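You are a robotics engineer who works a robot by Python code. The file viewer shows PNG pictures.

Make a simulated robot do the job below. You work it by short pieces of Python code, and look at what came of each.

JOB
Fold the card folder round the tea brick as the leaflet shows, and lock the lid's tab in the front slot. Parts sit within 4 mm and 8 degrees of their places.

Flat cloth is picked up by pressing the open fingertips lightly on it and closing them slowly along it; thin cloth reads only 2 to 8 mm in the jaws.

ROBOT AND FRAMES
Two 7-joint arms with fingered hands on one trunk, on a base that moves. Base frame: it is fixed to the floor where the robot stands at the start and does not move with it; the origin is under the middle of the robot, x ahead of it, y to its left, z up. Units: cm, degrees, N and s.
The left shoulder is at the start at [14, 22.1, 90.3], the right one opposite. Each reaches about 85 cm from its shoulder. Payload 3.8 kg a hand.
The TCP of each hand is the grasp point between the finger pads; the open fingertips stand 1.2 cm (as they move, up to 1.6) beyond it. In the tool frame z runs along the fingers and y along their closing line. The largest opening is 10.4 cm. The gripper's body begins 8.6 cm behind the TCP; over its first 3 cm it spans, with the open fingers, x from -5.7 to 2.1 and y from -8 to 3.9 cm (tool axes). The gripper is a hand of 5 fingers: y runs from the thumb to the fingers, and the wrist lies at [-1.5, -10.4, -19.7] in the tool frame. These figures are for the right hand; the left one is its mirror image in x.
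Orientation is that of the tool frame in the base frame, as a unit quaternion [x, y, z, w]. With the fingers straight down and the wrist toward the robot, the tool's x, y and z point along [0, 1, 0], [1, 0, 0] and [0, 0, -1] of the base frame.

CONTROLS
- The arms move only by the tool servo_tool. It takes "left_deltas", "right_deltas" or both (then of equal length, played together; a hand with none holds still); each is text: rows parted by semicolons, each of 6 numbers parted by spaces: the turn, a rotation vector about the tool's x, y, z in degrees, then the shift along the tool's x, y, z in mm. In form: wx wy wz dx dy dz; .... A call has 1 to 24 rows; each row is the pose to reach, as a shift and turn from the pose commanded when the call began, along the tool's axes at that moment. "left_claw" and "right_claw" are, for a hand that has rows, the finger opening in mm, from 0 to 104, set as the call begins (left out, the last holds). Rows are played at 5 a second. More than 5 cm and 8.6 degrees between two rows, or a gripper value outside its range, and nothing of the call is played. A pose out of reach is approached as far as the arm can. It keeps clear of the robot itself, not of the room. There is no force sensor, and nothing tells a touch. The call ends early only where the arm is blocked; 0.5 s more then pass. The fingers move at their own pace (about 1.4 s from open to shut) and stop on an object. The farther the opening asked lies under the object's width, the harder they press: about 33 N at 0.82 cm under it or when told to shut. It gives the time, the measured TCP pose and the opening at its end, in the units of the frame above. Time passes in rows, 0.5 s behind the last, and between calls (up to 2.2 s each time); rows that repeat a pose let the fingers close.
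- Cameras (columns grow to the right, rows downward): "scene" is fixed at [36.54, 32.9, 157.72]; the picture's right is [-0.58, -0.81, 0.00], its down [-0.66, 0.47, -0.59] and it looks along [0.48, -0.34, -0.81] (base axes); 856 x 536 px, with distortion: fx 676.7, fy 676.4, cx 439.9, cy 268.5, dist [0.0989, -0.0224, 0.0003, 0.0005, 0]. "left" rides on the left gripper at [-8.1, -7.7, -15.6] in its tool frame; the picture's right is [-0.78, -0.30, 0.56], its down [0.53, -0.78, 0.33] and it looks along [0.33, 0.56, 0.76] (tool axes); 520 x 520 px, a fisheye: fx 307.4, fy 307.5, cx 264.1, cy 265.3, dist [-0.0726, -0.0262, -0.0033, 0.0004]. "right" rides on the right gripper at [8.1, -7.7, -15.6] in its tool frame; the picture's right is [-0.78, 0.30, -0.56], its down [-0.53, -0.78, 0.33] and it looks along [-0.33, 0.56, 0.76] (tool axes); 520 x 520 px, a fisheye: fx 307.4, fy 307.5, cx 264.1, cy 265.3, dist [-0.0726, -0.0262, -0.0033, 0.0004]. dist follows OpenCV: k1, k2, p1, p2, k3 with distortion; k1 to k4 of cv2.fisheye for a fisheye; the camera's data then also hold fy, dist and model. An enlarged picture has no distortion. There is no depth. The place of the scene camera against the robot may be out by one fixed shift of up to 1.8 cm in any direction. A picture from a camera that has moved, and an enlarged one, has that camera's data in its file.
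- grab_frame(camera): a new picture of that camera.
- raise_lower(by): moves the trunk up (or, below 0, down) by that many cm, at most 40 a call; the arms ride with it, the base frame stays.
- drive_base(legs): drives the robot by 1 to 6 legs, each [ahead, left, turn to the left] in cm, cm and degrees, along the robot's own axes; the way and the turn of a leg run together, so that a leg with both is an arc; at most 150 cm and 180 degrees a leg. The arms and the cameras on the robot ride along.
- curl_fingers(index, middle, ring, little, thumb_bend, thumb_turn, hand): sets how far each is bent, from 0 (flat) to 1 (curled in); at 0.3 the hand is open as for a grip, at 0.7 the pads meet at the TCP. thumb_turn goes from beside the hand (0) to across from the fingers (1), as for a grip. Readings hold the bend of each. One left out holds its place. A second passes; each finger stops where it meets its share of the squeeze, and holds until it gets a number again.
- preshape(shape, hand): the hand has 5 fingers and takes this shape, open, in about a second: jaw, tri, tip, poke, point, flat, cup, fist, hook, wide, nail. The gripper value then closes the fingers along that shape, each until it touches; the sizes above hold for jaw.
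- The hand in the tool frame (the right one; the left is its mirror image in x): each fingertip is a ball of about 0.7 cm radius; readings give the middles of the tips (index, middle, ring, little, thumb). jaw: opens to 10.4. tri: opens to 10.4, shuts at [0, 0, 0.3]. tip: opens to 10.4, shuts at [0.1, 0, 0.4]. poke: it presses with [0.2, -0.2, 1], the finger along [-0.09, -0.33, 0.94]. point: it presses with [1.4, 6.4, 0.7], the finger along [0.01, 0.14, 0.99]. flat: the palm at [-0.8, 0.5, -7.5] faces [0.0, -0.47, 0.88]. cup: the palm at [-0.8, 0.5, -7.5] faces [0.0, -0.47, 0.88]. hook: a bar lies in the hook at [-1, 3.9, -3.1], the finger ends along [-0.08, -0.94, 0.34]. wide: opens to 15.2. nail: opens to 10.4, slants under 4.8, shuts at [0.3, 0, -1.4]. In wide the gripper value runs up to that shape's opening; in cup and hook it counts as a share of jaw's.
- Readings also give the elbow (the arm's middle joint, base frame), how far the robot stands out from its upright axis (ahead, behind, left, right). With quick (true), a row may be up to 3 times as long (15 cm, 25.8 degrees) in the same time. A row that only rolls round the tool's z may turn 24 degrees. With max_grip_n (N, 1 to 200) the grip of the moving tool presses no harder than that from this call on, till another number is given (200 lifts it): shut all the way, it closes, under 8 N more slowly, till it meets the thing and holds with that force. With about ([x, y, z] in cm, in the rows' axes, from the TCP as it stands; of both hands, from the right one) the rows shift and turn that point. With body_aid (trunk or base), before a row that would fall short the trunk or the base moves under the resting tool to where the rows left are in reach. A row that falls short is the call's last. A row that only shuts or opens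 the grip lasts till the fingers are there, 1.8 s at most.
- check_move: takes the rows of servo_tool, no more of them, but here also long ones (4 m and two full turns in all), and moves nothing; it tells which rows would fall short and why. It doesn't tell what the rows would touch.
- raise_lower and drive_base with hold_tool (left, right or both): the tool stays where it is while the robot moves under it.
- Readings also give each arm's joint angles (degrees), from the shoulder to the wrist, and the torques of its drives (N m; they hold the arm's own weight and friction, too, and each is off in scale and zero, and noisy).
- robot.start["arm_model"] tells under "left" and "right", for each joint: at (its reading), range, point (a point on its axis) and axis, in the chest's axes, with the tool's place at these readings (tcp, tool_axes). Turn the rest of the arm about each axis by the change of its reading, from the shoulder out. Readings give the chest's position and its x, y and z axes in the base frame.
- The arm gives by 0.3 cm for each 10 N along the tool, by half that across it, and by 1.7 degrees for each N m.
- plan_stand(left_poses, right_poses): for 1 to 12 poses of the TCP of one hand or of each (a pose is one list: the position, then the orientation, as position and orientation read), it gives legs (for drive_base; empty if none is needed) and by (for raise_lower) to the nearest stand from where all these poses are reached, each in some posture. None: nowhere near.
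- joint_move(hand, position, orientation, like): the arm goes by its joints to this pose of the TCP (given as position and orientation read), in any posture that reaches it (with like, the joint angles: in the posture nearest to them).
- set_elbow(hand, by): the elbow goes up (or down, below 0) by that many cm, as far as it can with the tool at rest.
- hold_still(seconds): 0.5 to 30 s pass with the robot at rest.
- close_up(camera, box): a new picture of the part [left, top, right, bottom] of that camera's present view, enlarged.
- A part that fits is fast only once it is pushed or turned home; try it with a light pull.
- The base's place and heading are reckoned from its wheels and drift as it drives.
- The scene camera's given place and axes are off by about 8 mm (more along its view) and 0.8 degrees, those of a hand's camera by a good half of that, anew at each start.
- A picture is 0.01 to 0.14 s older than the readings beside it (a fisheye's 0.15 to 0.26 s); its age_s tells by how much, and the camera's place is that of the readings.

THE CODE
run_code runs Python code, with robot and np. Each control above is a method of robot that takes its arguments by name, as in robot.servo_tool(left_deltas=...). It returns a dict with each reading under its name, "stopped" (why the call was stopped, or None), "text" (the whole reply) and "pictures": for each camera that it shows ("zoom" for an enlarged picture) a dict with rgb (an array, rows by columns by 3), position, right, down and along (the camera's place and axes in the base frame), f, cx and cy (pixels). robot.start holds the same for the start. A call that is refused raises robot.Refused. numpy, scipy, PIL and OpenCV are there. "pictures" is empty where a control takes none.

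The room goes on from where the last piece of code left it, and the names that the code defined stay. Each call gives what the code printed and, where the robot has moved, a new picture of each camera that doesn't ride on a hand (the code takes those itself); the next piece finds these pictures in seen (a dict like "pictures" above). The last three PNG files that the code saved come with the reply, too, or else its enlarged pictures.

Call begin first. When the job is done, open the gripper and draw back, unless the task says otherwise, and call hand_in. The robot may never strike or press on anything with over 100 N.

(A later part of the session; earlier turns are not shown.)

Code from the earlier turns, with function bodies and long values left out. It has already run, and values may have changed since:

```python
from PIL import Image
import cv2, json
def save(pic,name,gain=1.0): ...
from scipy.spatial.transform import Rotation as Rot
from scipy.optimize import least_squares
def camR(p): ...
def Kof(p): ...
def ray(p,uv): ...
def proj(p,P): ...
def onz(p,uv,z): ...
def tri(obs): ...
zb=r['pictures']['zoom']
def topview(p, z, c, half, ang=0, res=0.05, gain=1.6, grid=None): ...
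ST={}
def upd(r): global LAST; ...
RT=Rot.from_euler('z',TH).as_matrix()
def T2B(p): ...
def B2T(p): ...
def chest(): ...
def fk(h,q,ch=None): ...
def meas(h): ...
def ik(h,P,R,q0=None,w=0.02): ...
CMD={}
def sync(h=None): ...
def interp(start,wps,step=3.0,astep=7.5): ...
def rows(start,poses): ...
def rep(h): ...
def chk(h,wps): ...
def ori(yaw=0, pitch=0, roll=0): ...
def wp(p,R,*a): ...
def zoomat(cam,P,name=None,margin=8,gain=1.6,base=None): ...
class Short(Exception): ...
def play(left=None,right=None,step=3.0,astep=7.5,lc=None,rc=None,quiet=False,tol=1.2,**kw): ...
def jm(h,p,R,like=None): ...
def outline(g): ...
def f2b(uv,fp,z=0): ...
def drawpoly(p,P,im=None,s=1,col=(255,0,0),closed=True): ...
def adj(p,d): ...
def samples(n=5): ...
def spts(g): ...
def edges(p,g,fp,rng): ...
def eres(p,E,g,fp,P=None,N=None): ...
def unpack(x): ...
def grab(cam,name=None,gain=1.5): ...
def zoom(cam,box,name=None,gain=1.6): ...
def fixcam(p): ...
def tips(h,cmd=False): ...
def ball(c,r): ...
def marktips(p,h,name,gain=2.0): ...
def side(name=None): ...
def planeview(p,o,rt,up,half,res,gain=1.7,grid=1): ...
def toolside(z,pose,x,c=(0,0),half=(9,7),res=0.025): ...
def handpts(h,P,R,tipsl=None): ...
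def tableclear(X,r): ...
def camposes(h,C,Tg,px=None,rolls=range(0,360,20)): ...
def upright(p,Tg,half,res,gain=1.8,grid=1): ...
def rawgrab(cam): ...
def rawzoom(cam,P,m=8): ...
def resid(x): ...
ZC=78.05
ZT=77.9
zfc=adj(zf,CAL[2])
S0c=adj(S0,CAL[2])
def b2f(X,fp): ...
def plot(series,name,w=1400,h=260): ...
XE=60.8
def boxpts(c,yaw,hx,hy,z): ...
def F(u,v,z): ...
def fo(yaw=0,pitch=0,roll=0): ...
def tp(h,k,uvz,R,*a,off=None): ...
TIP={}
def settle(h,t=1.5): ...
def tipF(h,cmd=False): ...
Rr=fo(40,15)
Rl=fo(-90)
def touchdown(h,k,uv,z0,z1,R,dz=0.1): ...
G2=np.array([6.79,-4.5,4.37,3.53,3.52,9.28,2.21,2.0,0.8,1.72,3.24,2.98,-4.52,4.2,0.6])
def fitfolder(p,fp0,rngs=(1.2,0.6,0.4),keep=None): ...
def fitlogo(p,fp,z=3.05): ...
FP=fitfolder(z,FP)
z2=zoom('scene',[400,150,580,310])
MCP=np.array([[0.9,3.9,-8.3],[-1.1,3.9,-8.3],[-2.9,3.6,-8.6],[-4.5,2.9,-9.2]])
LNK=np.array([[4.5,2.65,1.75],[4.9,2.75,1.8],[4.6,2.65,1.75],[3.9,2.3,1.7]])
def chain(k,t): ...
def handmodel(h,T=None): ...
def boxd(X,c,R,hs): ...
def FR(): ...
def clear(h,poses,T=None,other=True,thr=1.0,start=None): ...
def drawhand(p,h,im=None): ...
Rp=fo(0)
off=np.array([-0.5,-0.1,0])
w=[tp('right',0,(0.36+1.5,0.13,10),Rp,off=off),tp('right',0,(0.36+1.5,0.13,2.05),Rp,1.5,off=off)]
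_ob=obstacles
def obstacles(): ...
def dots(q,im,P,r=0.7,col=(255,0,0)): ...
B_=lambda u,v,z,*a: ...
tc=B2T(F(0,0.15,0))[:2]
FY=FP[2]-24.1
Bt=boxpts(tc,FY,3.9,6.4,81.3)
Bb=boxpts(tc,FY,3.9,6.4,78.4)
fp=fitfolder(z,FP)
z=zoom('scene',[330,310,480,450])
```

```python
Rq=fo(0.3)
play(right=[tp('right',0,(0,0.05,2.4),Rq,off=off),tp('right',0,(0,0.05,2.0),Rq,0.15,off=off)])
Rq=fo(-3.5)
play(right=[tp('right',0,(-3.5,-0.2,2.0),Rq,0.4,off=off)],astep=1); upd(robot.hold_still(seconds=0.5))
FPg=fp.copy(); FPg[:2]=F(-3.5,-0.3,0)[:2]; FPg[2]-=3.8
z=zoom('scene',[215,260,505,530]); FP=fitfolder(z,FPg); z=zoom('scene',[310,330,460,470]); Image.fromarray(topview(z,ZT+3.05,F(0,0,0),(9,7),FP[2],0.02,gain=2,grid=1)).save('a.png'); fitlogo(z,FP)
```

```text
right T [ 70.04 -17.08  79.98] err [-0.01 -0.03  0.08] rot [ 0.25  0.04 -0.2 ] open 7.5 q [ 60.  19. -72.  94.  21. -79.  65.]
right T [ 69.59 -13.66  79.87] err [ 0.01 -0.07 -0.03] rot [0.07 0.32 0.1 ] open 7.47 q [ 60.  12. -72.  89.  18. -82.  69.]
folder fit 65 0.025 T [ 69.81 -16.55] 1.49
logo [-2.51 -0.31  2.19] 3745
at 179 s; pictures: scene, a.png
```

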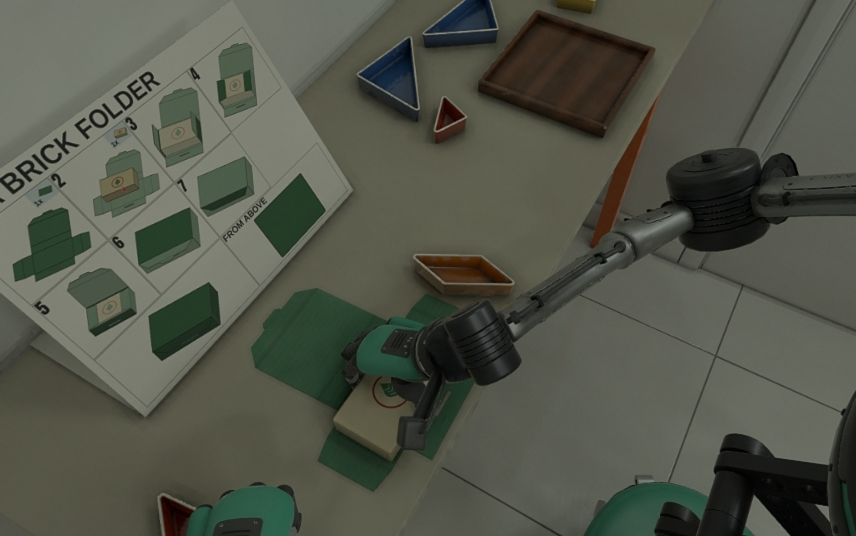

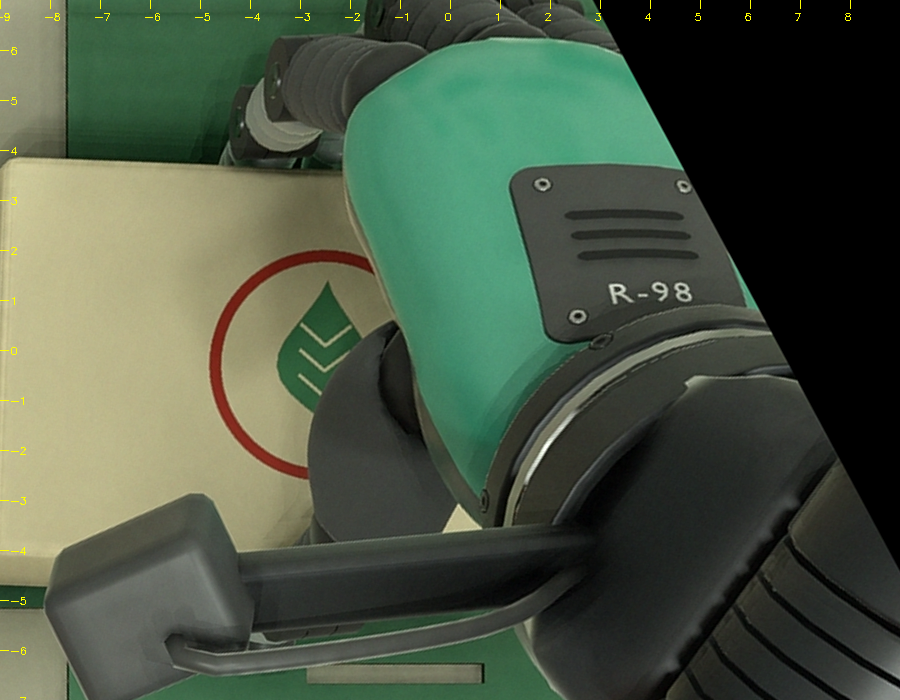

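```python
# in-hand pose of the brick from the logo seen at rest
Pb=F(-2.51,-0.31,2.0); P,R=CMD['right']; off=R.T@(Pb-P); print(off)
z=zoom('scene',[310,330,460,470]); im=topview(z,ZT+3.05,F(0,0,0),(10,7),FP[2],0.02,gain=1).astype(float)
m=im[...,0]>0.85*im[...,1]; cols=range(90,240,10); ys=[np.argmax((m&(im[...,0]>60))[100:,c])+100 for c in cols]; sl=np.polyfit(list(cols),ys,1)[0]; print('brick yaw in folder',-np.degrees(np.arctan(sl)),ys)
yawh=np.degrees(np.arctan2(*(B2T(R[:,1])[[1,0]])))-(FP[2]-24.1); print('hand yaw',yawh)
dy=yawh+np.degrees(np.arctan(sl)); Rq=fo(dy); print(dy)
play(right=[(P+[0,0,0.5],R,0.3),tp('right',0,(0,0.15,2.5),Rq,0.7,off=off),tp('right',0,(0,0.15,2.0),Rq,0.15,off=off)]); upd(robot.hold_still(seconds=0.5))
z=zoom('scene',[215,260,505,530]); FP=fitfolder(z,FP); z=zoom('scene',[320,320,470,460]); Image.fromarray(topview(z,ZT+3.05,F(0,0,0),(9,7),FP[2],0.02,gain=2,grid=1)).save('a.png'); fitlogo(z,FP)
```

```text
[-0.47 -0.15  0.  ]
brick yaw in folder -17.409934303748894 [np.int64(100), np.int64(100), np.int64(159), np.int64(159), np.int64(160), np.int64(160), np.int64(161), np.int64(161), np.int64(161), np.int64(162), np.int64(162), np.int64(163), np.int64(163), np.int64(164), np.int64(164)]
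hand yaw -0.7853691160960822
16.624565187652813
right T [ 70.07 -16.15  79.86] err [ 0.12 -0.09 -0.04] rot [-0.01 -0.16 -0.27] open 7.47 q [ 61.  21. -72.  94.  27. -70.  52.]
folder fit 62 0.022 T [ 69.8  -16.55] 1.47
logo [0.06 0.11 2.19] 4820
at 182 s; pictures: scene, a.png
```

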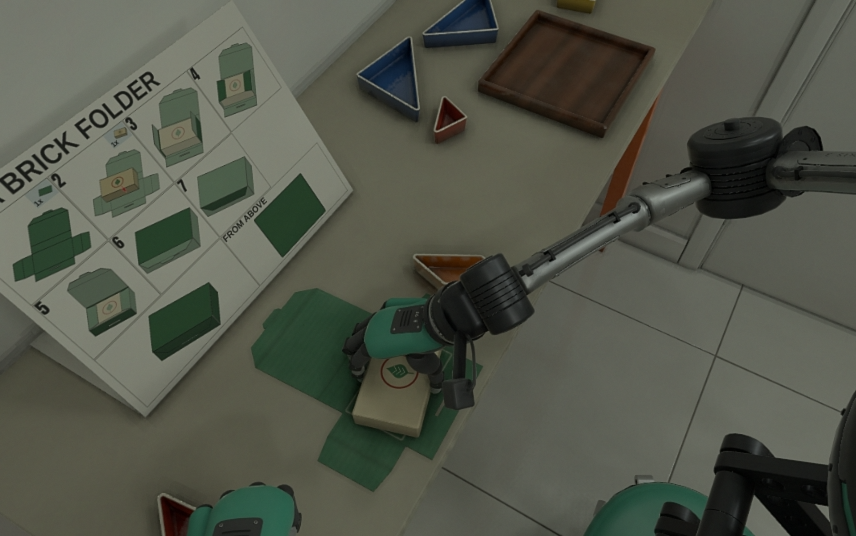

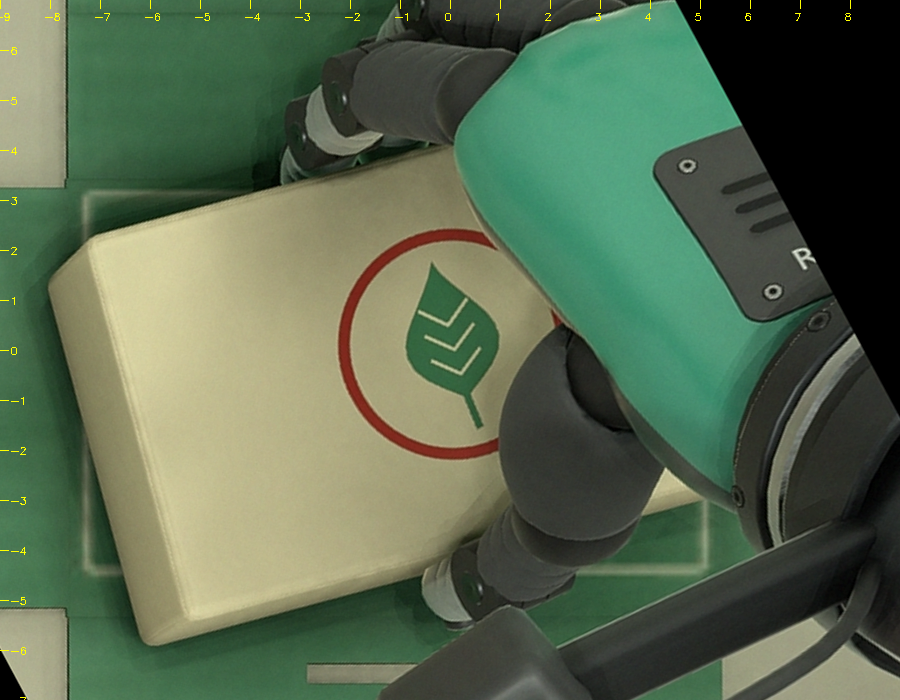

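```python
Rq0=Rq; Rq=fo(1.5)
play(right=[tp('right',0,(0,0.15,2.5),Rq0,0.3,off=off),tp('right',0,(-0.04,0.17,2.5),Rq,off=off),tp('right',0,(-0.04,0.17,2.0),Rq,0.15,off=off)],astep=4); upd(robot.hold_still(seconds=0.5))
z=zoom('scene',[215,260,505,530]); FP=fitfolder(z,FP); z=zoom('scene',[320,320,470,460]); Image.fromarray(topview(z,ZT+3.05,F(0,0,0),(9,7),FP[2],0.02,gain=2,grid=1)).save('a.png'); fitlogo(z,FP)
Rl=fo(-90); w=[tp('left',4,(-14.3,-0.2,5),Rl),tp('left',4,(-14.3,-0.2,1.1),Rl),tp('left',4,(-13.5,-0.2,1.1),Rl),tp('left',4,(-12.5,-0.2,4.5),Rl)]; clear('left',w)
```

```text
right T [ 70.17 -16.03  79.86] err [ 0.07  0.01 -0.04] rot [-0.09 -0.06  0.1 ] open 7.47 q [ 60.  17. -72.  92.  20. -80.  67.]
folder fit 69 0.021 T [ 69.8  -16.56] 1.5
logo [-0.09  0.12  2.19] 4061
left clearance {('table', 't3'): 0.66, ('table', 't3T'): 0.32, ('brick', 'i1'): 0.47, ('brick', 'm1'): 0.72}
at 185 s; pictures: scene, a.png
```

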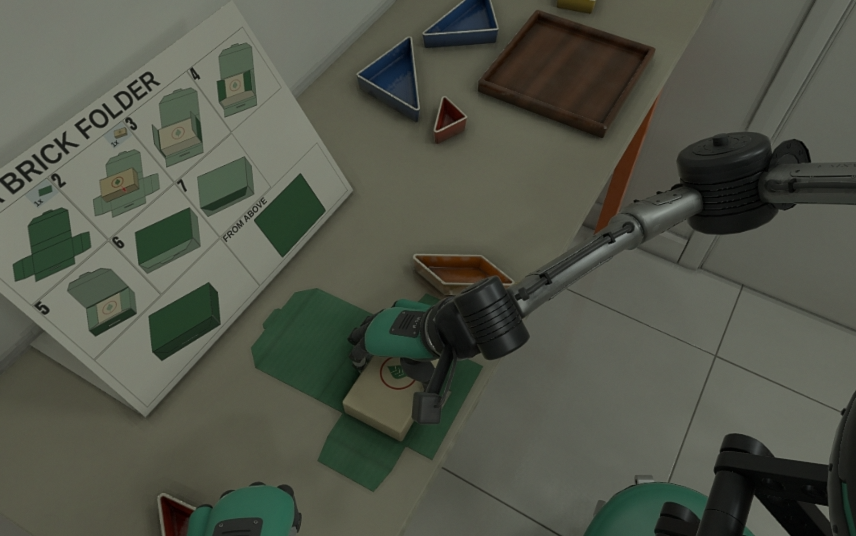

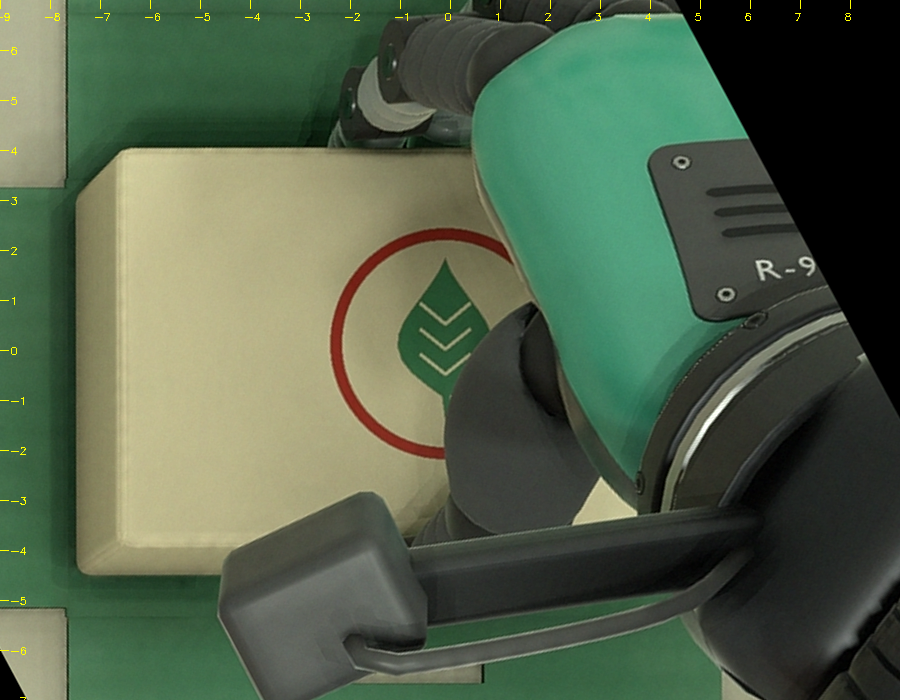

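```python
play(right=[(CMD['right'][0]+[0,0,-0.12],CMD['right'][1])],left=[tp('left',4,(-14.3,-0.2,6),Rl),tp('left',4,(-14.3,-0.2,1.5),Rl,1.5)])
touchdown('left',4,(-14.3,-0.2),1.2,0.8,Rl)
z=zoomat('left',ball(F(-13.5,0,0.5),2.5),'a.png',gain=2); z=zoomat('right',ball(F(-13.5,0,0.5),2.5),'b.png',gain=2)
```

```text
left T [69.43 -5.17 77.82] err [-0.01  0.12 -0.01] rot [0.02 0.11 0.16] open 3.55 q [ 51.  37. -48.  78.  87. -74. -65.]
right T [ 70.17 -16.01  79.82] err [0.07 0.03 0.04] rot [-0.09 -0.06  0.1 ] open 7.41 q [ 60.  17. -72.  92.  20. -80.  67.]
1.2 [-14.26  -0.22   1.16] 1.2 [0. 0. 0.] [14.99, 2.13, 6.44, 4.77, 0.65, 0.35]
1.1 [-14.31  -0.21   1.09] 1.13 [0. 0. 0.] [15.16, 1.5, 6.57, 4.25, 0.67, 0.4]
1.0 [-14.36  -0.12   1.  ] 1.07 [0. 0. 0.] [14.22, 1.73, 5.94, 4.18, 0.43, 0.42]
0.9 [-14.34  -0.14   1.  ] 1.04 [0. 0. 0.] [13.11, 1.99, 5.3, 4.35, 0.49, 0.39]
0.8 [-14.35  -0.14   0.99] 1.03 [0. 0. 0.] [13.41, 1.31, 4.71, 3.59, 0.26, 0.39]
at 190 s; pictures: scene, a.png, b.png
```

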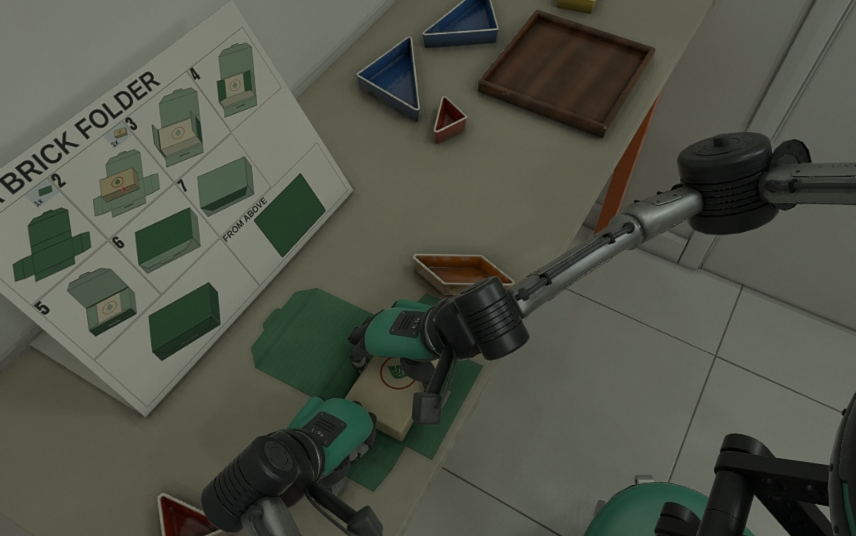

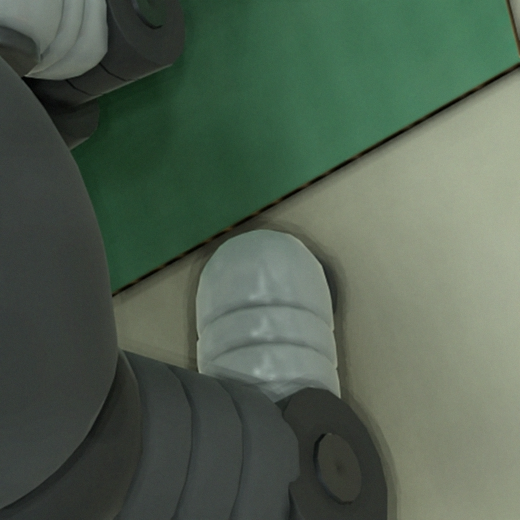

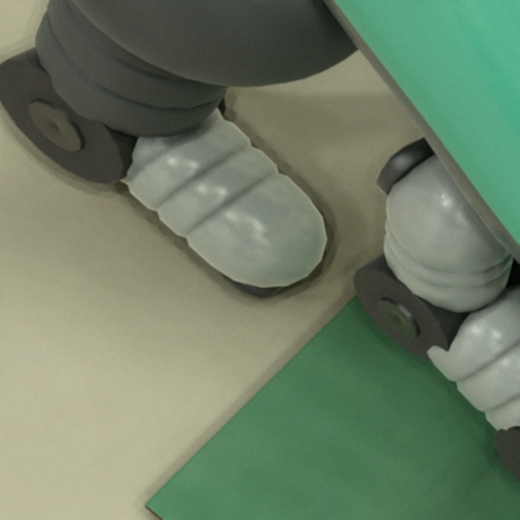

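```python
play(left=[tp('left',4,(-14.3,-0.2,0.97),Rl),tp('left',4,(-13.9,-0.2,0.97),Rl,0.2)],quiet=True)
ims=[]
for u in(-13.75,-13.6,-13.45,-13.3):
    play(left=[tp('left',4,(u,-0.2,0.97),Rl)],quiet=True); upd(robot.hold_still(seconds=0.5))
    z=zoomat('right',ball(F(-13,-1.5,0.5),3)); im=topview(z,ZC,F(-13,-1.5,0),(2.2,3.2),FP[2],0.0125,gain=2,grid=0.5); ims.append(im)
    print(u,tipF('left')[4],np.array(ST['left_fingertips'][4])-TIP['left'][4],ST['left_joint torques'])
Image.fromarray(np.hstack(ims)).save('a.png')
```

```text
-13.75 [-13.81  -0.12   1.05] [0. 0. 0.] [14.48, 1.91, 6.09, 4.44, 0.66, 0.35, 0.12]
-13.6 [-13.65  -0.18   1.13] [0. 0. 0.] [14.57, 1.64, 5.9, 4.32, 0.61, 0.34, 0.08]
-13.45 [-13.64  -0.23   1.02] [ 0.05 -0.13  0.05] [13.95, 1.32, 5.87, 4.51, 0.78, 0.39, 0.13]
-13.3 [-13.62  -0.2    0.93] [ 0.05 -0.13  0.05] [13.85, 0.59, 5.57, 4.36, 0.63, 0.57, 0.08]
at 195 s; pictures: scene, a.png
```

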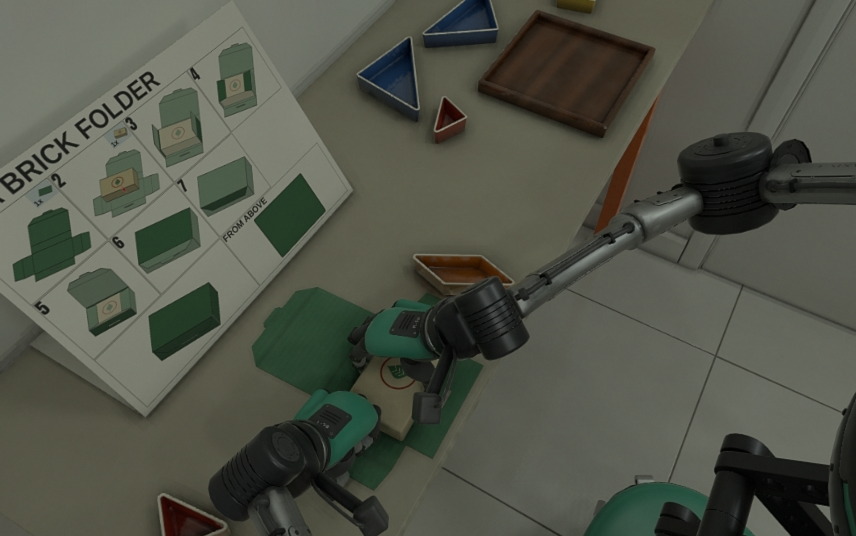

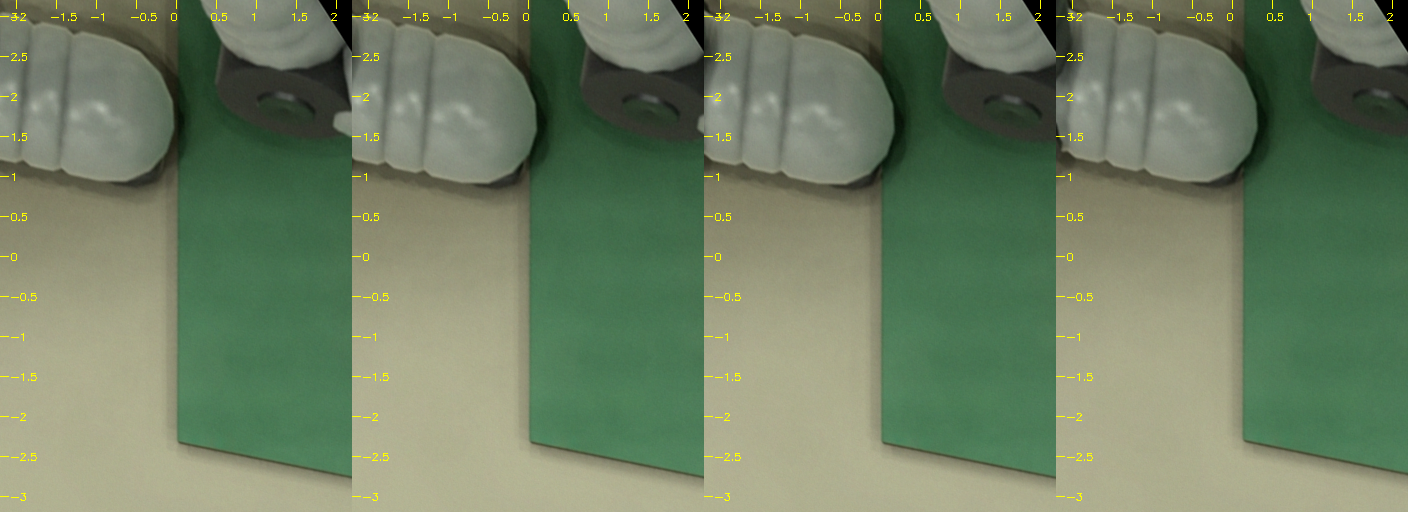

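```python
ims=[]
def arcpt(h,pre=0): return (-13.3+6.22-np.sqrt(6.22**2-h*h)+pre,-0.2,1.0+h)
for h0,h1,pre in((0,0.5,0.05),(0.5,1.2,0.1)):
    play(left=[tp('left',4,arcpt(h,pre*(h/h1)),Rl) for h in np.linspace(h0,h1,6)[1:]],quiet=True); upd(robot.hold_still(seconds=0.5))
    z=zoomat('right',ball(F(-11,-1.5,0.5),5)); ims.append(np.clip(z['rgb']*2.,0,255).astype(np.uint8))
    print(h1,tipF('left')[4],np.array(ST['left_fingertips'][4])-TIP['left'][4],ST['left_joint torques'])
Image.fromarray(np.hstack(ims)).save('a.png')
```

```text
0.5 [-13.53  -0.18   1.53] [ 0.05 -0.13  0.05] [15.4, 1.58, 6.42, 4.61, 0.77, 0.5, 0.14]
1.2 [-13.16  -0.09   2.08] [ 0.05 -0.13  0.05] [15.39, 1.38, 6.73, 4.54, 0.63, 0.41, 0.14]
at 199 s; pictures: scene, a.png
```

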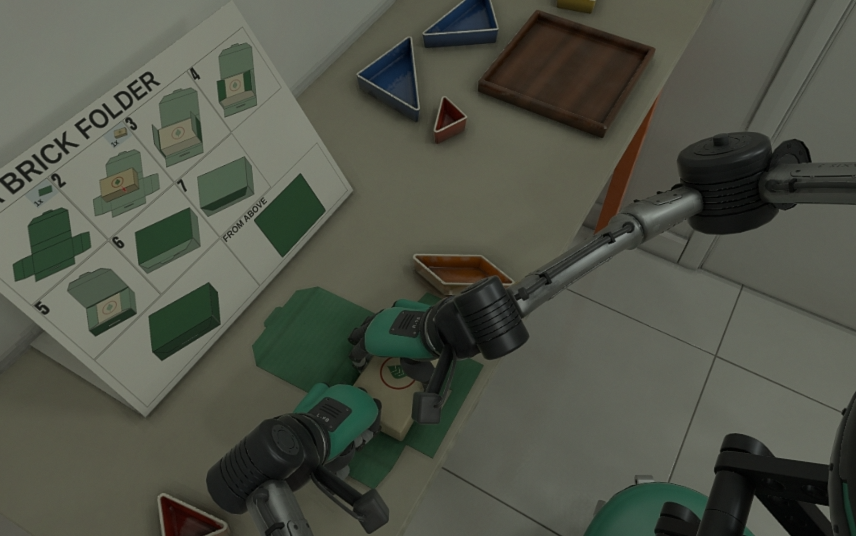

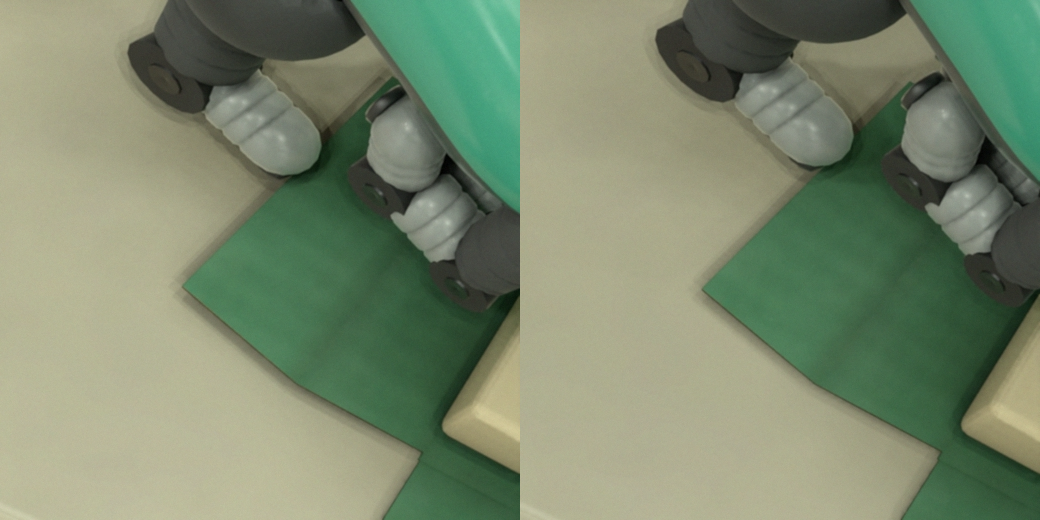

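```python
ims=[]
for cam in('left','scene'):
    z=zoomat(cam,ball(F(-11,-2.5,0.5),4.5)); im=drawpoly(z,f2b(outline(G2),FP,0.15),s=1,col=(255,255,0)); ims.append(im[:520])
Image.fromarray(np.hstack(ims)).save('a.png')
```

```text
at 199 s; pictures: a.png
```

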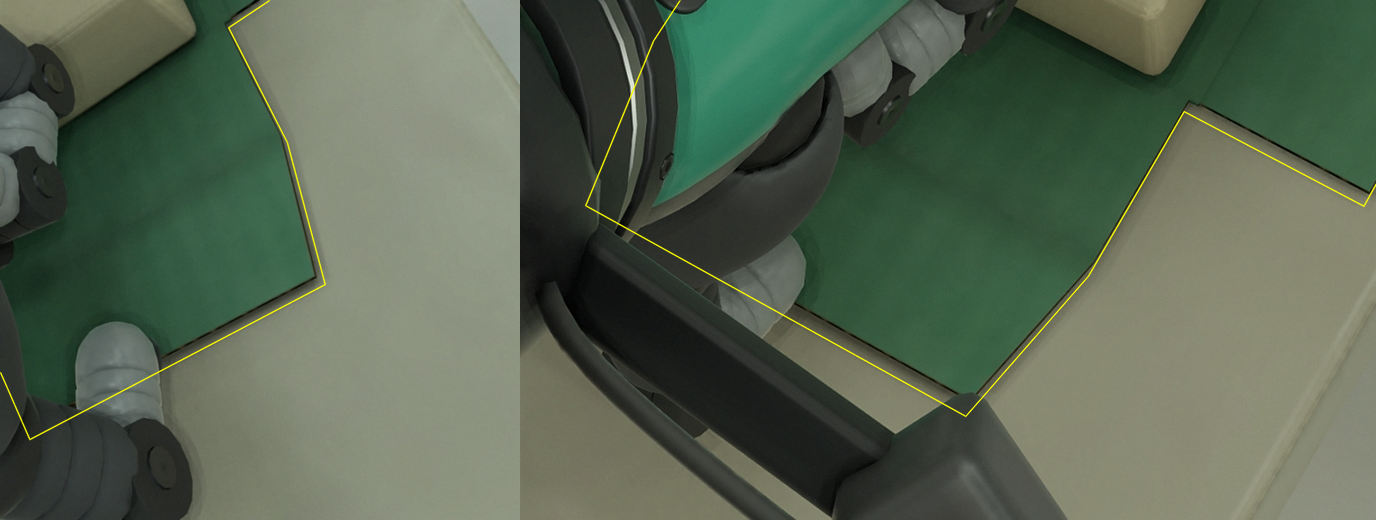

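```python
play(left=[tp('left',4,(-14.5,-0.2,6),Rl),wp((64,6,92),fo(-40,20))])
z=zoom('scene',[215,260,505,530]); FP=fitfolder(z,FP); z=zoom('scene',[320,320,470,460]); c=fitlogo(z,FP)
P,R=CMD['right']; d=F(-c[0],0.15-c[1],0)-F(0,0,0)
play(right=[(P+[0,0,0.55],R,0.3),(P+d+[0,0,0.55],R),(P+d+[0,0,0.13],R,0.15)])
play(right=[CMD['right']]*6,rc=100); upd(robot.hold_still(seconds=0.5))
play(right=[(CMD['right'][0]+[0,0,8],R,2),wp((64,-38,93),fo(35,20))])
for h in('left','right'):
    upd(robot.preshape(shape='tip',hand=h)); upd(robot.curl_fingers(index=0.3,middle=1,ring=1,little=1,thumb_bend=0.3,thumb_turn=0,hand=h))
settle('left',3); settle('right',0.5)
z=zoom('scene',[215,260,505,530]); FP=fitfolder(z,FP); z=zoom('scene',[320,320,470,460]); c=fitlogo(z,FP); Image.fromarray(topview(z,ZT+3.05,F(0,0,0),(9,7),FP[2],0.02,gain=2,grid=1)).save('a.png')
Rl=fo(-35,20); Rr=fo(35,20)
clear('left',[tp('left',0,(-11,0.5,6),Rl),tp('left',0,(-11,0.5,0.85),Rl),tp('left',0,(-11,-6,0.85),Rl)]); clear('right',[tp('right',0,(10.5,0.5,6),Rr),tp('right',0,(10.5,0.5,0.85),Rr),tp('right',0,(10.5,-6,0.85),Rr)])
```

```text
left T [63.91  6.1  91.91] err [-0.09  0.1  -0.09] rot [-0.21  0.01  0.02] open 3.53 q [ 18.  98. -28. 124. 109. -15. -26.]
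folder fit 69 0.021 T [ 69.83 -16.77] 1.2
logo [-0.29  0.1   2.19] 4106
right T [ 70.15 -16.38  79.93] err [-0.   -0.06  0.02] rot [ 0.06 -0.09  0.16] open 7.41 q [ 60.  17. -72.  93.  20. -80.  66.]
right T [ 70.17 -16.37  79.9 ] err [ 0.02 -0.05 -0.01] rot [ 0.06 -0.09  0.16] open 9.46 q [ 60.  17. -72.  93.  20. -80.  66.]
right T [ 64.08 -38.15  92.93] err [ 0.08 -0.15 -0.07] rot [-0.01 -0.22  0.02] open 9.46 q [ 51.  84. -56. 131.  59. -28.  22.]
left [ -0.61   5.96   0.17   0.95  -0.68  -5.78   2.45  -1.08  -6.33   3.63  -0.97  -6.72 -10.8   -2.92  -7.99]
right [ 0.6   5.49  0.35 -0.96 -0.73 -5.71 -2.38 -0.92 -6.23 -3.63 -0.99 -6.77  7.1  -5.63 -2.1 ]
folder fit 85 0.027 T [ 69.8  -16.78] 1.24
logo [0.   0.18 2.19] 7465
left clearance {('table', 'i3'): 0.59, ('table', 'i3T'): 0.17}
right clearance {('dish', 'm1'): -0.01, ('dish', 'm2'): -0.43, ('dish', 'm3'): 0.0, ('dish', 'r2'): 0.06, ('table', 'i3'): 0.59, ('table', 'i3T'): 0.17, ('dish', 'r1'): 0.47, ('dish', 'r3'): 0.47, ('dish', 'l2'): 0.83}
at 221 s; pictures: scene, a.png
```

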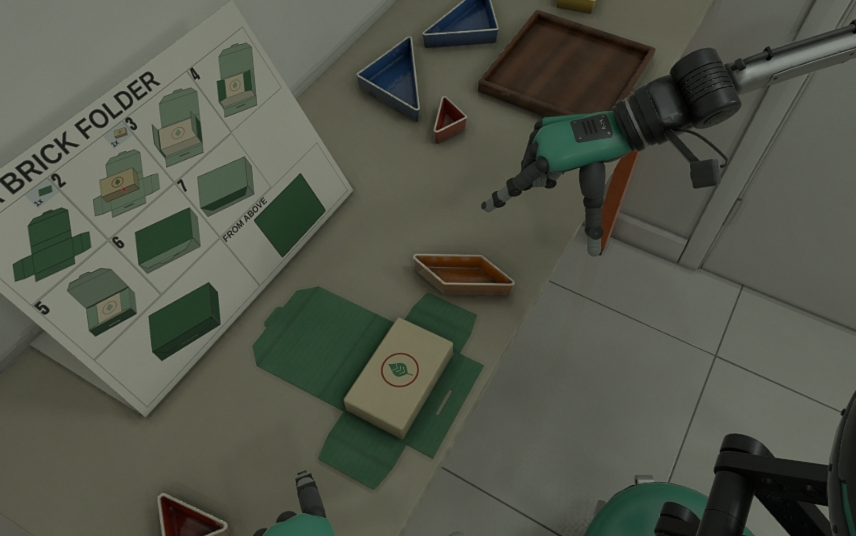

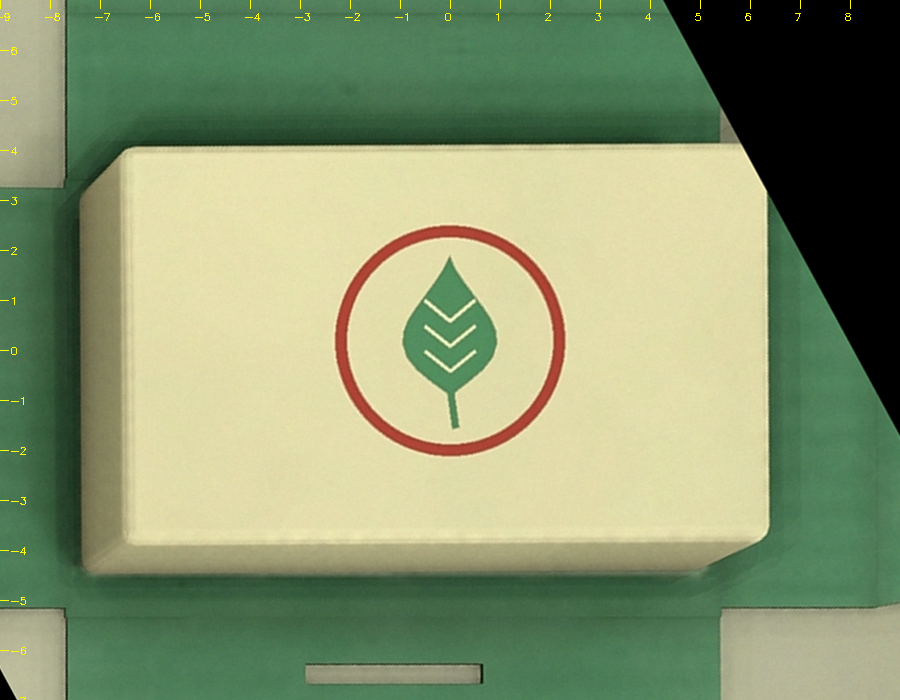

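```python
for h in('left','right'): upd(robot.curl_fingers(index=0.3,middle=1,ring=1,little=1,thumb_bend=0.3,thumb_turn=0,hand=h))
settle('left',2); settle('right',0.5)
Rl=fo(-25,15); Rr=fo(5,12)
wl=[tp('left',0,(-10,0.5,8),Rl),tp('left',0,(-10,0.5,1.4),Rl,1.5)]; wr=[tp('right',0,(9.5,0.5,8),Rr),tp('right',0,(9.5,0.5,1.4),Rr,1.5)]
clear('left',wl+[tp('left',0,(-10,-6,0.85),Rl)],other=wr[-1][:2]); clear('right',wr+[tp('right',0,(9.5,0.5,0.85),Rr),tp('right',0,(9.5,-6,0.85),Rr)],other=wl[-1][:2])
play(left=wl,right=wr)
touchdown('left',0,(-10,0.5),1.2,0.8,Rl); touchdown('right',0,(9.5,0.5),1.2,0.8,Rr)
z=zoomat('left',ball(F(-10,0.5,1),2.5),'a.png',gain=2); z=zoomat('right',ball(F(9.5,0.5,1),2.5),'b.png',gain=2)
```

```text
left [ -0.61   5.96   0.17   0.95  -0.68  -5.78   2.45  -1.08  -6.33   3.63  -0.97  -6.72 -10.8   -2.92  -7.99]
right [ 0.63  5.69  0.27 -0.96 -0.73 -5.71 -2.53 -0.84 -6.3  -3.63 -0.99 -6.77 10.78 -2.81 -8.06]
left clearance {('table', 'i3T'): 0.17, ('table', 'i3'): 0.6}
right clearance {('table', 'i3T'): 0.17, ('table', 'i3'): 0.6}
left T [64.92 -3.79 77.74] err [-0.09  0.09 -0.18] rot [-0.02  0.06 -0.02] open 14.26 q [ 10.  49. -28. 120.  24. -43.  24.]
right T [ 64.96 -27.53  78.29] err [-0.02 -0.02 -0.09] rot [-0.   -0.18 -0.02] open 14.17 q [ 42.  44. -68. 119.   3. -69.  69.]
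1.2 [-10.07   0.43   1.26] 1.21 [0. 0. 0.] [8.45, 3.78, 5.52, 5.66, -0.25, 1.02]
1.1 [-10.06   0.48   1.06] 1.09 [0. 0. 0.] [7.71, 3.85, 5.57, 5.83, -0.29, 1.02]
1.0 [-10.03   0.39   0.93] 0.96 [0. 0. 0.] [8.34, 3.71, 5.34, 5.72, -0.18, 1.0]
0.9 [-10.15   0.15   0.84] 1.15 [-0.06 -0.54  0.2 ] [5.11, 4.19, 3.92, 4.58, -0.06, 0.06]
0.8 [-9.88  0.79  0.85] 0.82 [-0.01  0.36 -0.05] [8.53, 4.19, 5.28, 5.99, -0.14, 0.74]
1.2 [9.47 0.44 1.21] 1.27 [0. 0. 0.] [9.42, -0.02, 7.36, 4.36, -0.73, 0.17]
1.1 [9.54 0.56 1.22] 1.2 [0. 0. 0.] [9.03, 0.78, 7.78, 4.62, -0.71, 0.05]
1.0 [9.63 0.49 0.99] 0.92 [0. 0. 0.] [9.02, -0.19, 7.31, 4.4, -0.73, 0.13]
0.9 [9.48 0.52 0.89] 0.91 [0. 0. 0.] [8.73, 0.61, 7.11, 4.38, -0.67, 0.09]
0.8 [9.58 0.86 0.93] 0.91 [ 0.    0.27 -0.04] [9.12, -0.03, 7.0, 4.64, -0.66, 0.09]
at 235 s; pictures: scene, a.png, b.png
```

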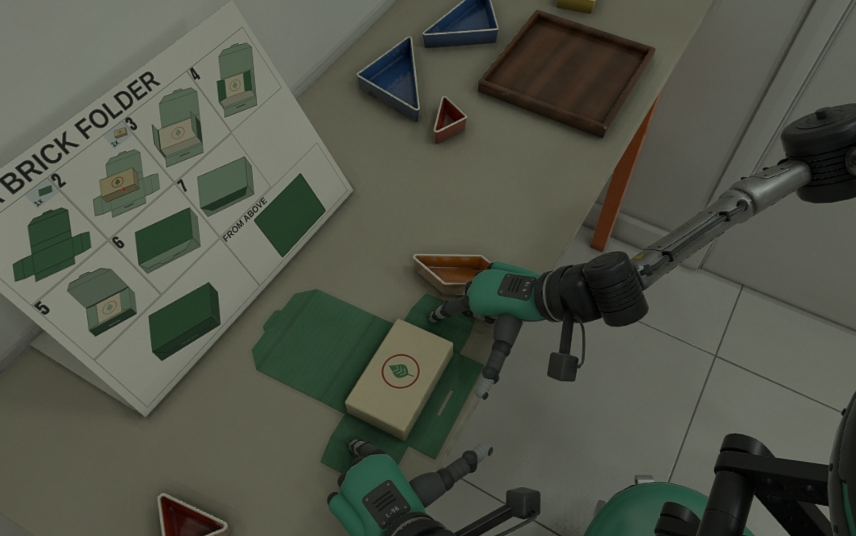

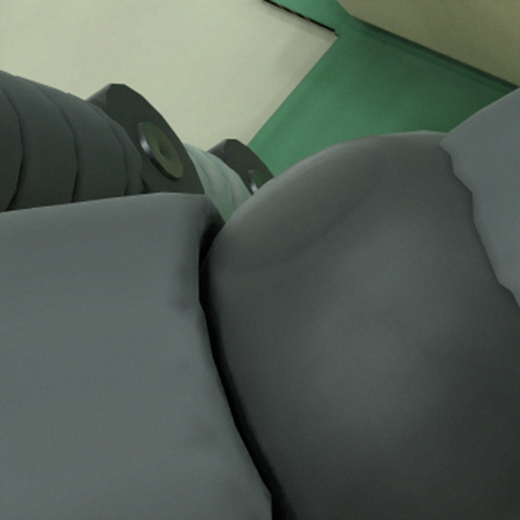

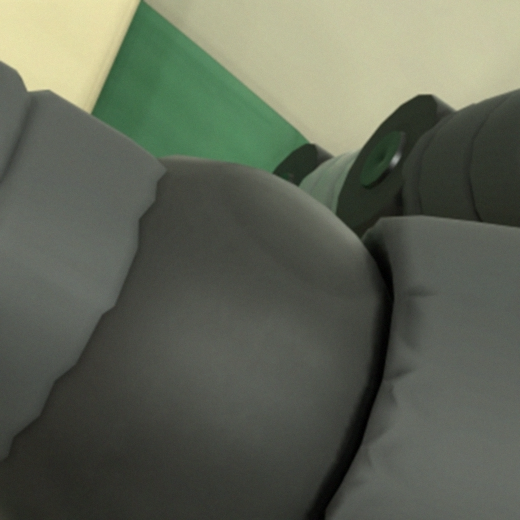

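```python
FPd=FP.copy()
play(left=[tp('left',0,(-10,0.5,0.65),Rl,0.1),tp('left',0,(-10,-1.7,0.65),Rl,0.25)],right=[tp('right',0,(9.5,0.5,0.65),Rr,0.1),tp('right',0,(9.5,-1.7,0.65),Rr,0.25)])
upd(robot.hold_still(seconds=0.5))
for h in('left','right'): print(tipF(h)[0],np.array(ST[h+'_fingertips'][0])-TIP[h][0],ST[h+'_joint torques'])
z=zoom('scene',[215,260,525,530]); g=FP.copy(); g[:2]=F(0,-1,0)[:2]; fp=fitfolder(z,g,rngs=(1.8,1.2,0.6,0.4)); c=fitlogo(z,fp)
```

```text
left T [62.8  -4.06 77.35] err [-0.02 -0.13  0.18] rot [-0.06 -0.18  0.15] open 14.55 q [  4.  50. -26. 123.  20. -42.  26.]
right T [ 62.82 -27.59  77.71] err [ 0.04 -0.03  0.08] rot [ 0.07 -0.29 -0.07] open 14.11 q [ 40.  45. -68. 122.  -0. -70.  71.]
[-10.19  -1.93   0.65] [-0.28 -0.53  0.22] [3.4, 4.18, 2.35, 4.98, 0.37, 0.17, 0.06]
[ 9.79 -1.5   0.65] [-0.32  0.12  0.04] [7.99, 1.29, 5.93, 4.03, -0.49, -0.14, -0.05]
folder fit 64 0.022 T [ 68.81 -16.84] 4.22
logo [0.02 0.18 2.19] 6837
at 238 s; pictures: scene, 446_zoom.png
```

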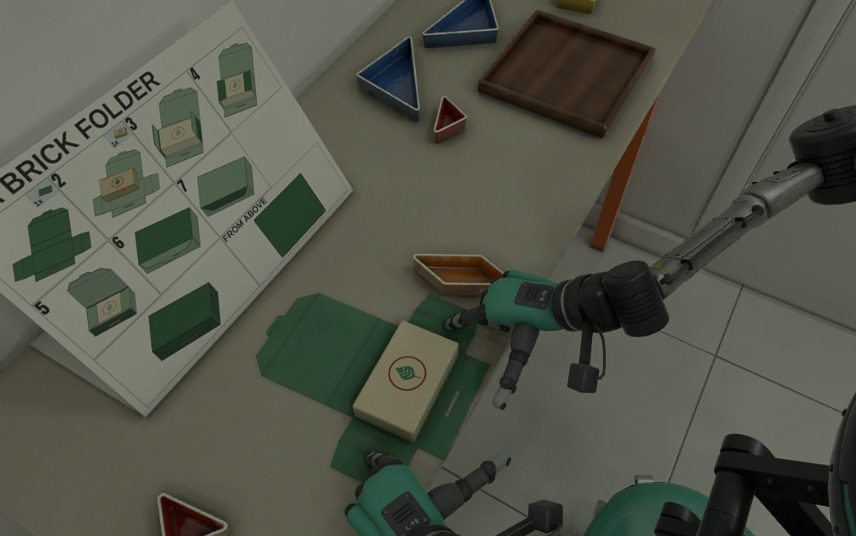

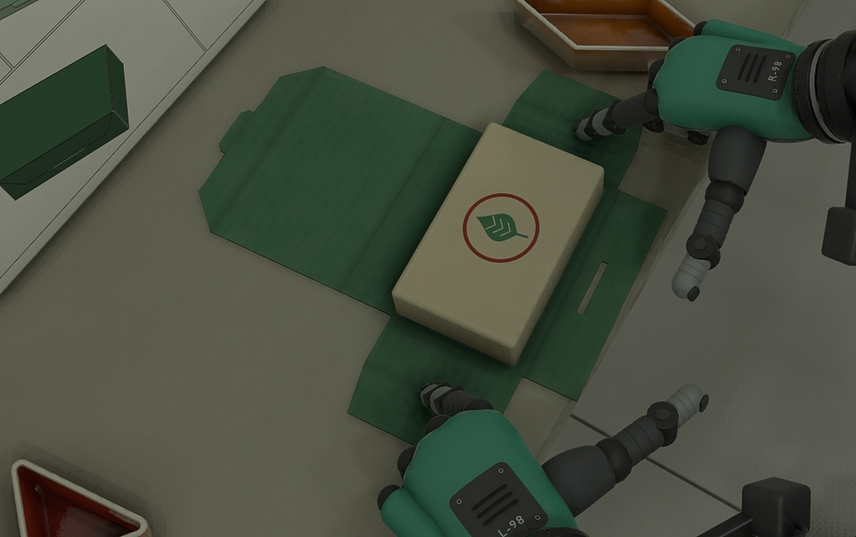

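```python
play(left=[tp('left',0,(-10,-1.7,2),Rl,0.5),tp('left',0,(-13,0,9),Rl)],right=[tp('right',0,(9.5,-1.7,2),Rr,0.5),tp('right',0,(12,0,9),Rr)])
for h in('left','right'): upd(robot.preshape(shape='nail',hand=h))
play(left=[CMD['left']]*5,right=[CMD['right']]*5,lc=45,rc=45,quiet=True); settle('left',2); settle('right',0.5)
for i in range(2):
    for h in('left','right'): upd(robot.curl_fingers(middle=1,ring=1,little=1,thumb_bend=0.2,thumb_turn=0.45,hand=h))
settle('left',1); settle('right',0.5)
z=zoom('scene',[215,260,525,530]); FP=fitfolder(z,fp); c=fitlogo(z,FP)
grab('left','a.png'); grab('right','b.png');
```

```text
left T [64.38 -0.8  85.51] err [-0.07  0.09 -0.01] rot [0.11 0.   0.16] open 14.11 q [ 10.  60. -19. 129.  36. -48.  25.]
right T [ 64.57 -30.08  85.95] err [ 0.03 -0.06 -0.03] rot [ 0.   -0.19 -0.08] open 14.08 q [ 47.  50. -61. 129.  14. -75.  65.]
left [-0.04  2.99 -1.44  0.84 -0.39 -4.67  2.5  -0.71 -5.6   3.53 -0.89 -6.24 -0.04 -3.04 -1.53]
right [ 0.03  2.87 -1.42 -0.95 -0.37 -4.7  -2.52 -0.66 -5.45 -3.71 -0.76 -6.25  0.13 -3.02 -1.41]
left [-0.04  2.99 -1.44  0.98 -0.65 -5.71  2.53 -1.07 -6.17  3.63 -1.02 -6.7  -7.9  -6.11 -2.98]
right [ 0.03  2.87 -1.42 -0.97 -0.7  -5.7  -2.49 -0.9  -6.22 -3.5  -0.92 -6.72  7.3  -6.41 -2.47]
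folder fit 70 0.019 T [ 68.71 -17.02] 4.69
logo [-0.01  0.19  2.19] 6867
at 253 s; pictures: scene, a.png, b.png
```

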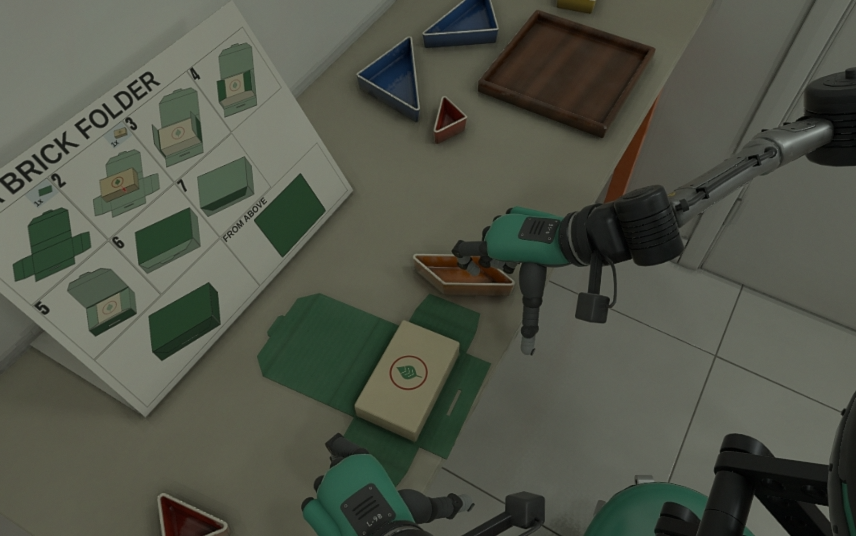

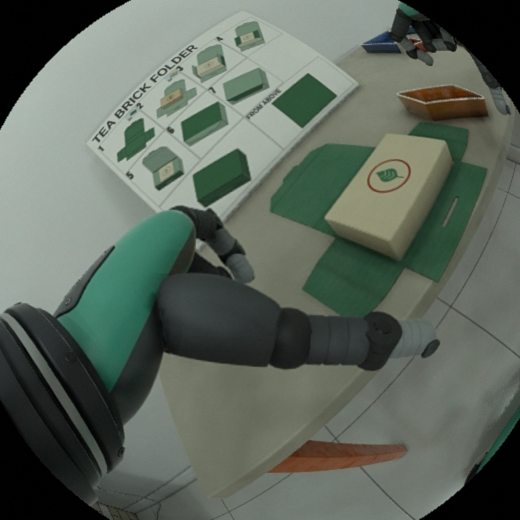

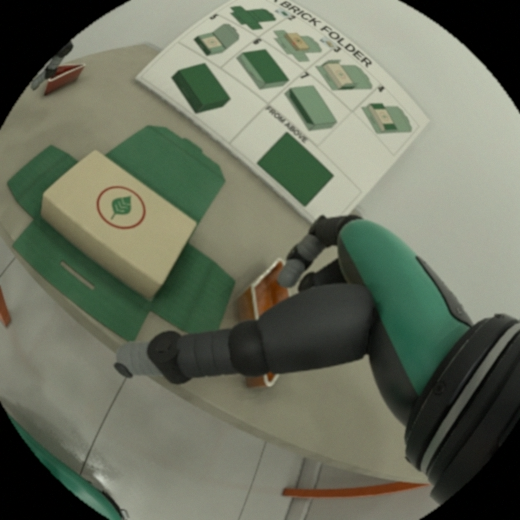

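```python
for i in range(3):
    for h in('left','right'): upd(robot.curl_fingers(thumb_bend=0.2,thumb_turn=0.15,hand=h))
settle('left',1); settle('right',0.5)
dX=-(B2T(F(0,-4.73,0))[0]-(XE-2.1)); print('pull',dX)
Rl=fo(-30); Rr=fo(20)
wl=[tp('left',0,(-9,5.4,8),Rl),tp('left',0,(-9,5.4,1.4),Rl,1.5)]; wr=[tp('right',0,(8.8,5.4,8),Rr),tp('right',0,(8.8,5.4,1.4),Rr,1.5)]
clear('left',wl+[tp('left',0,(-9,5.4,0.95),Rl),tp('left',0,(-9,4.7,0.95),Rl)],other=wr[-1][:2]); clear('right',wr+[tp('right',0,(8.8,5.4,0.95),Rr),tp('right',0,(8.8,4.7,0.95),Rr)],other=wl[-1][:2])
clear('right',[tp('right',0,(8.8,-1,0.95),Rr)],start=tp('right',0,(8.8,5,0.95),Rr),other=wl[0][:2])
grab('left','a.png'); grab('right','b.png');
```

```text
left [ -0.04   2.99  -1.44   0.98  -0.65  -5.71   2.53  -1.07  -6.17   3.63  -1.02  -6.7  -10.26  -4.53  -6.53]
right [ 0.03  2.87 -1.42 -0.97 -0.7  -5.7  -2.49 -0.9  -6.22 -3.5  -0.92 -6.72 10.31 -4.62 -6.52]
pull -5.295522236579373
left clearance {('table', 'i3'): 0.4, ('table', 'i3T'): 0.27, ('table', 'i2'): 0.72}
right clearance {('table', 'i3'): 0.4, ('table', 'i3T'): 0.27, ('table', 'i2'): 0.71, ('dish', 'r1'): 0.8, ('dish', 'r2'): 0.9}
right clearance {('table', 'i2'): 0.71, ('table', 'i3'): 0.4, ('table', 'i3T'): 0.27, ('dish', 'r1'): 0.94, ('brick', 'i2'): 0.48, ('brick', 'i1'): 0.38}
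at 261 s; pictures: scene, a.png, b.png
```

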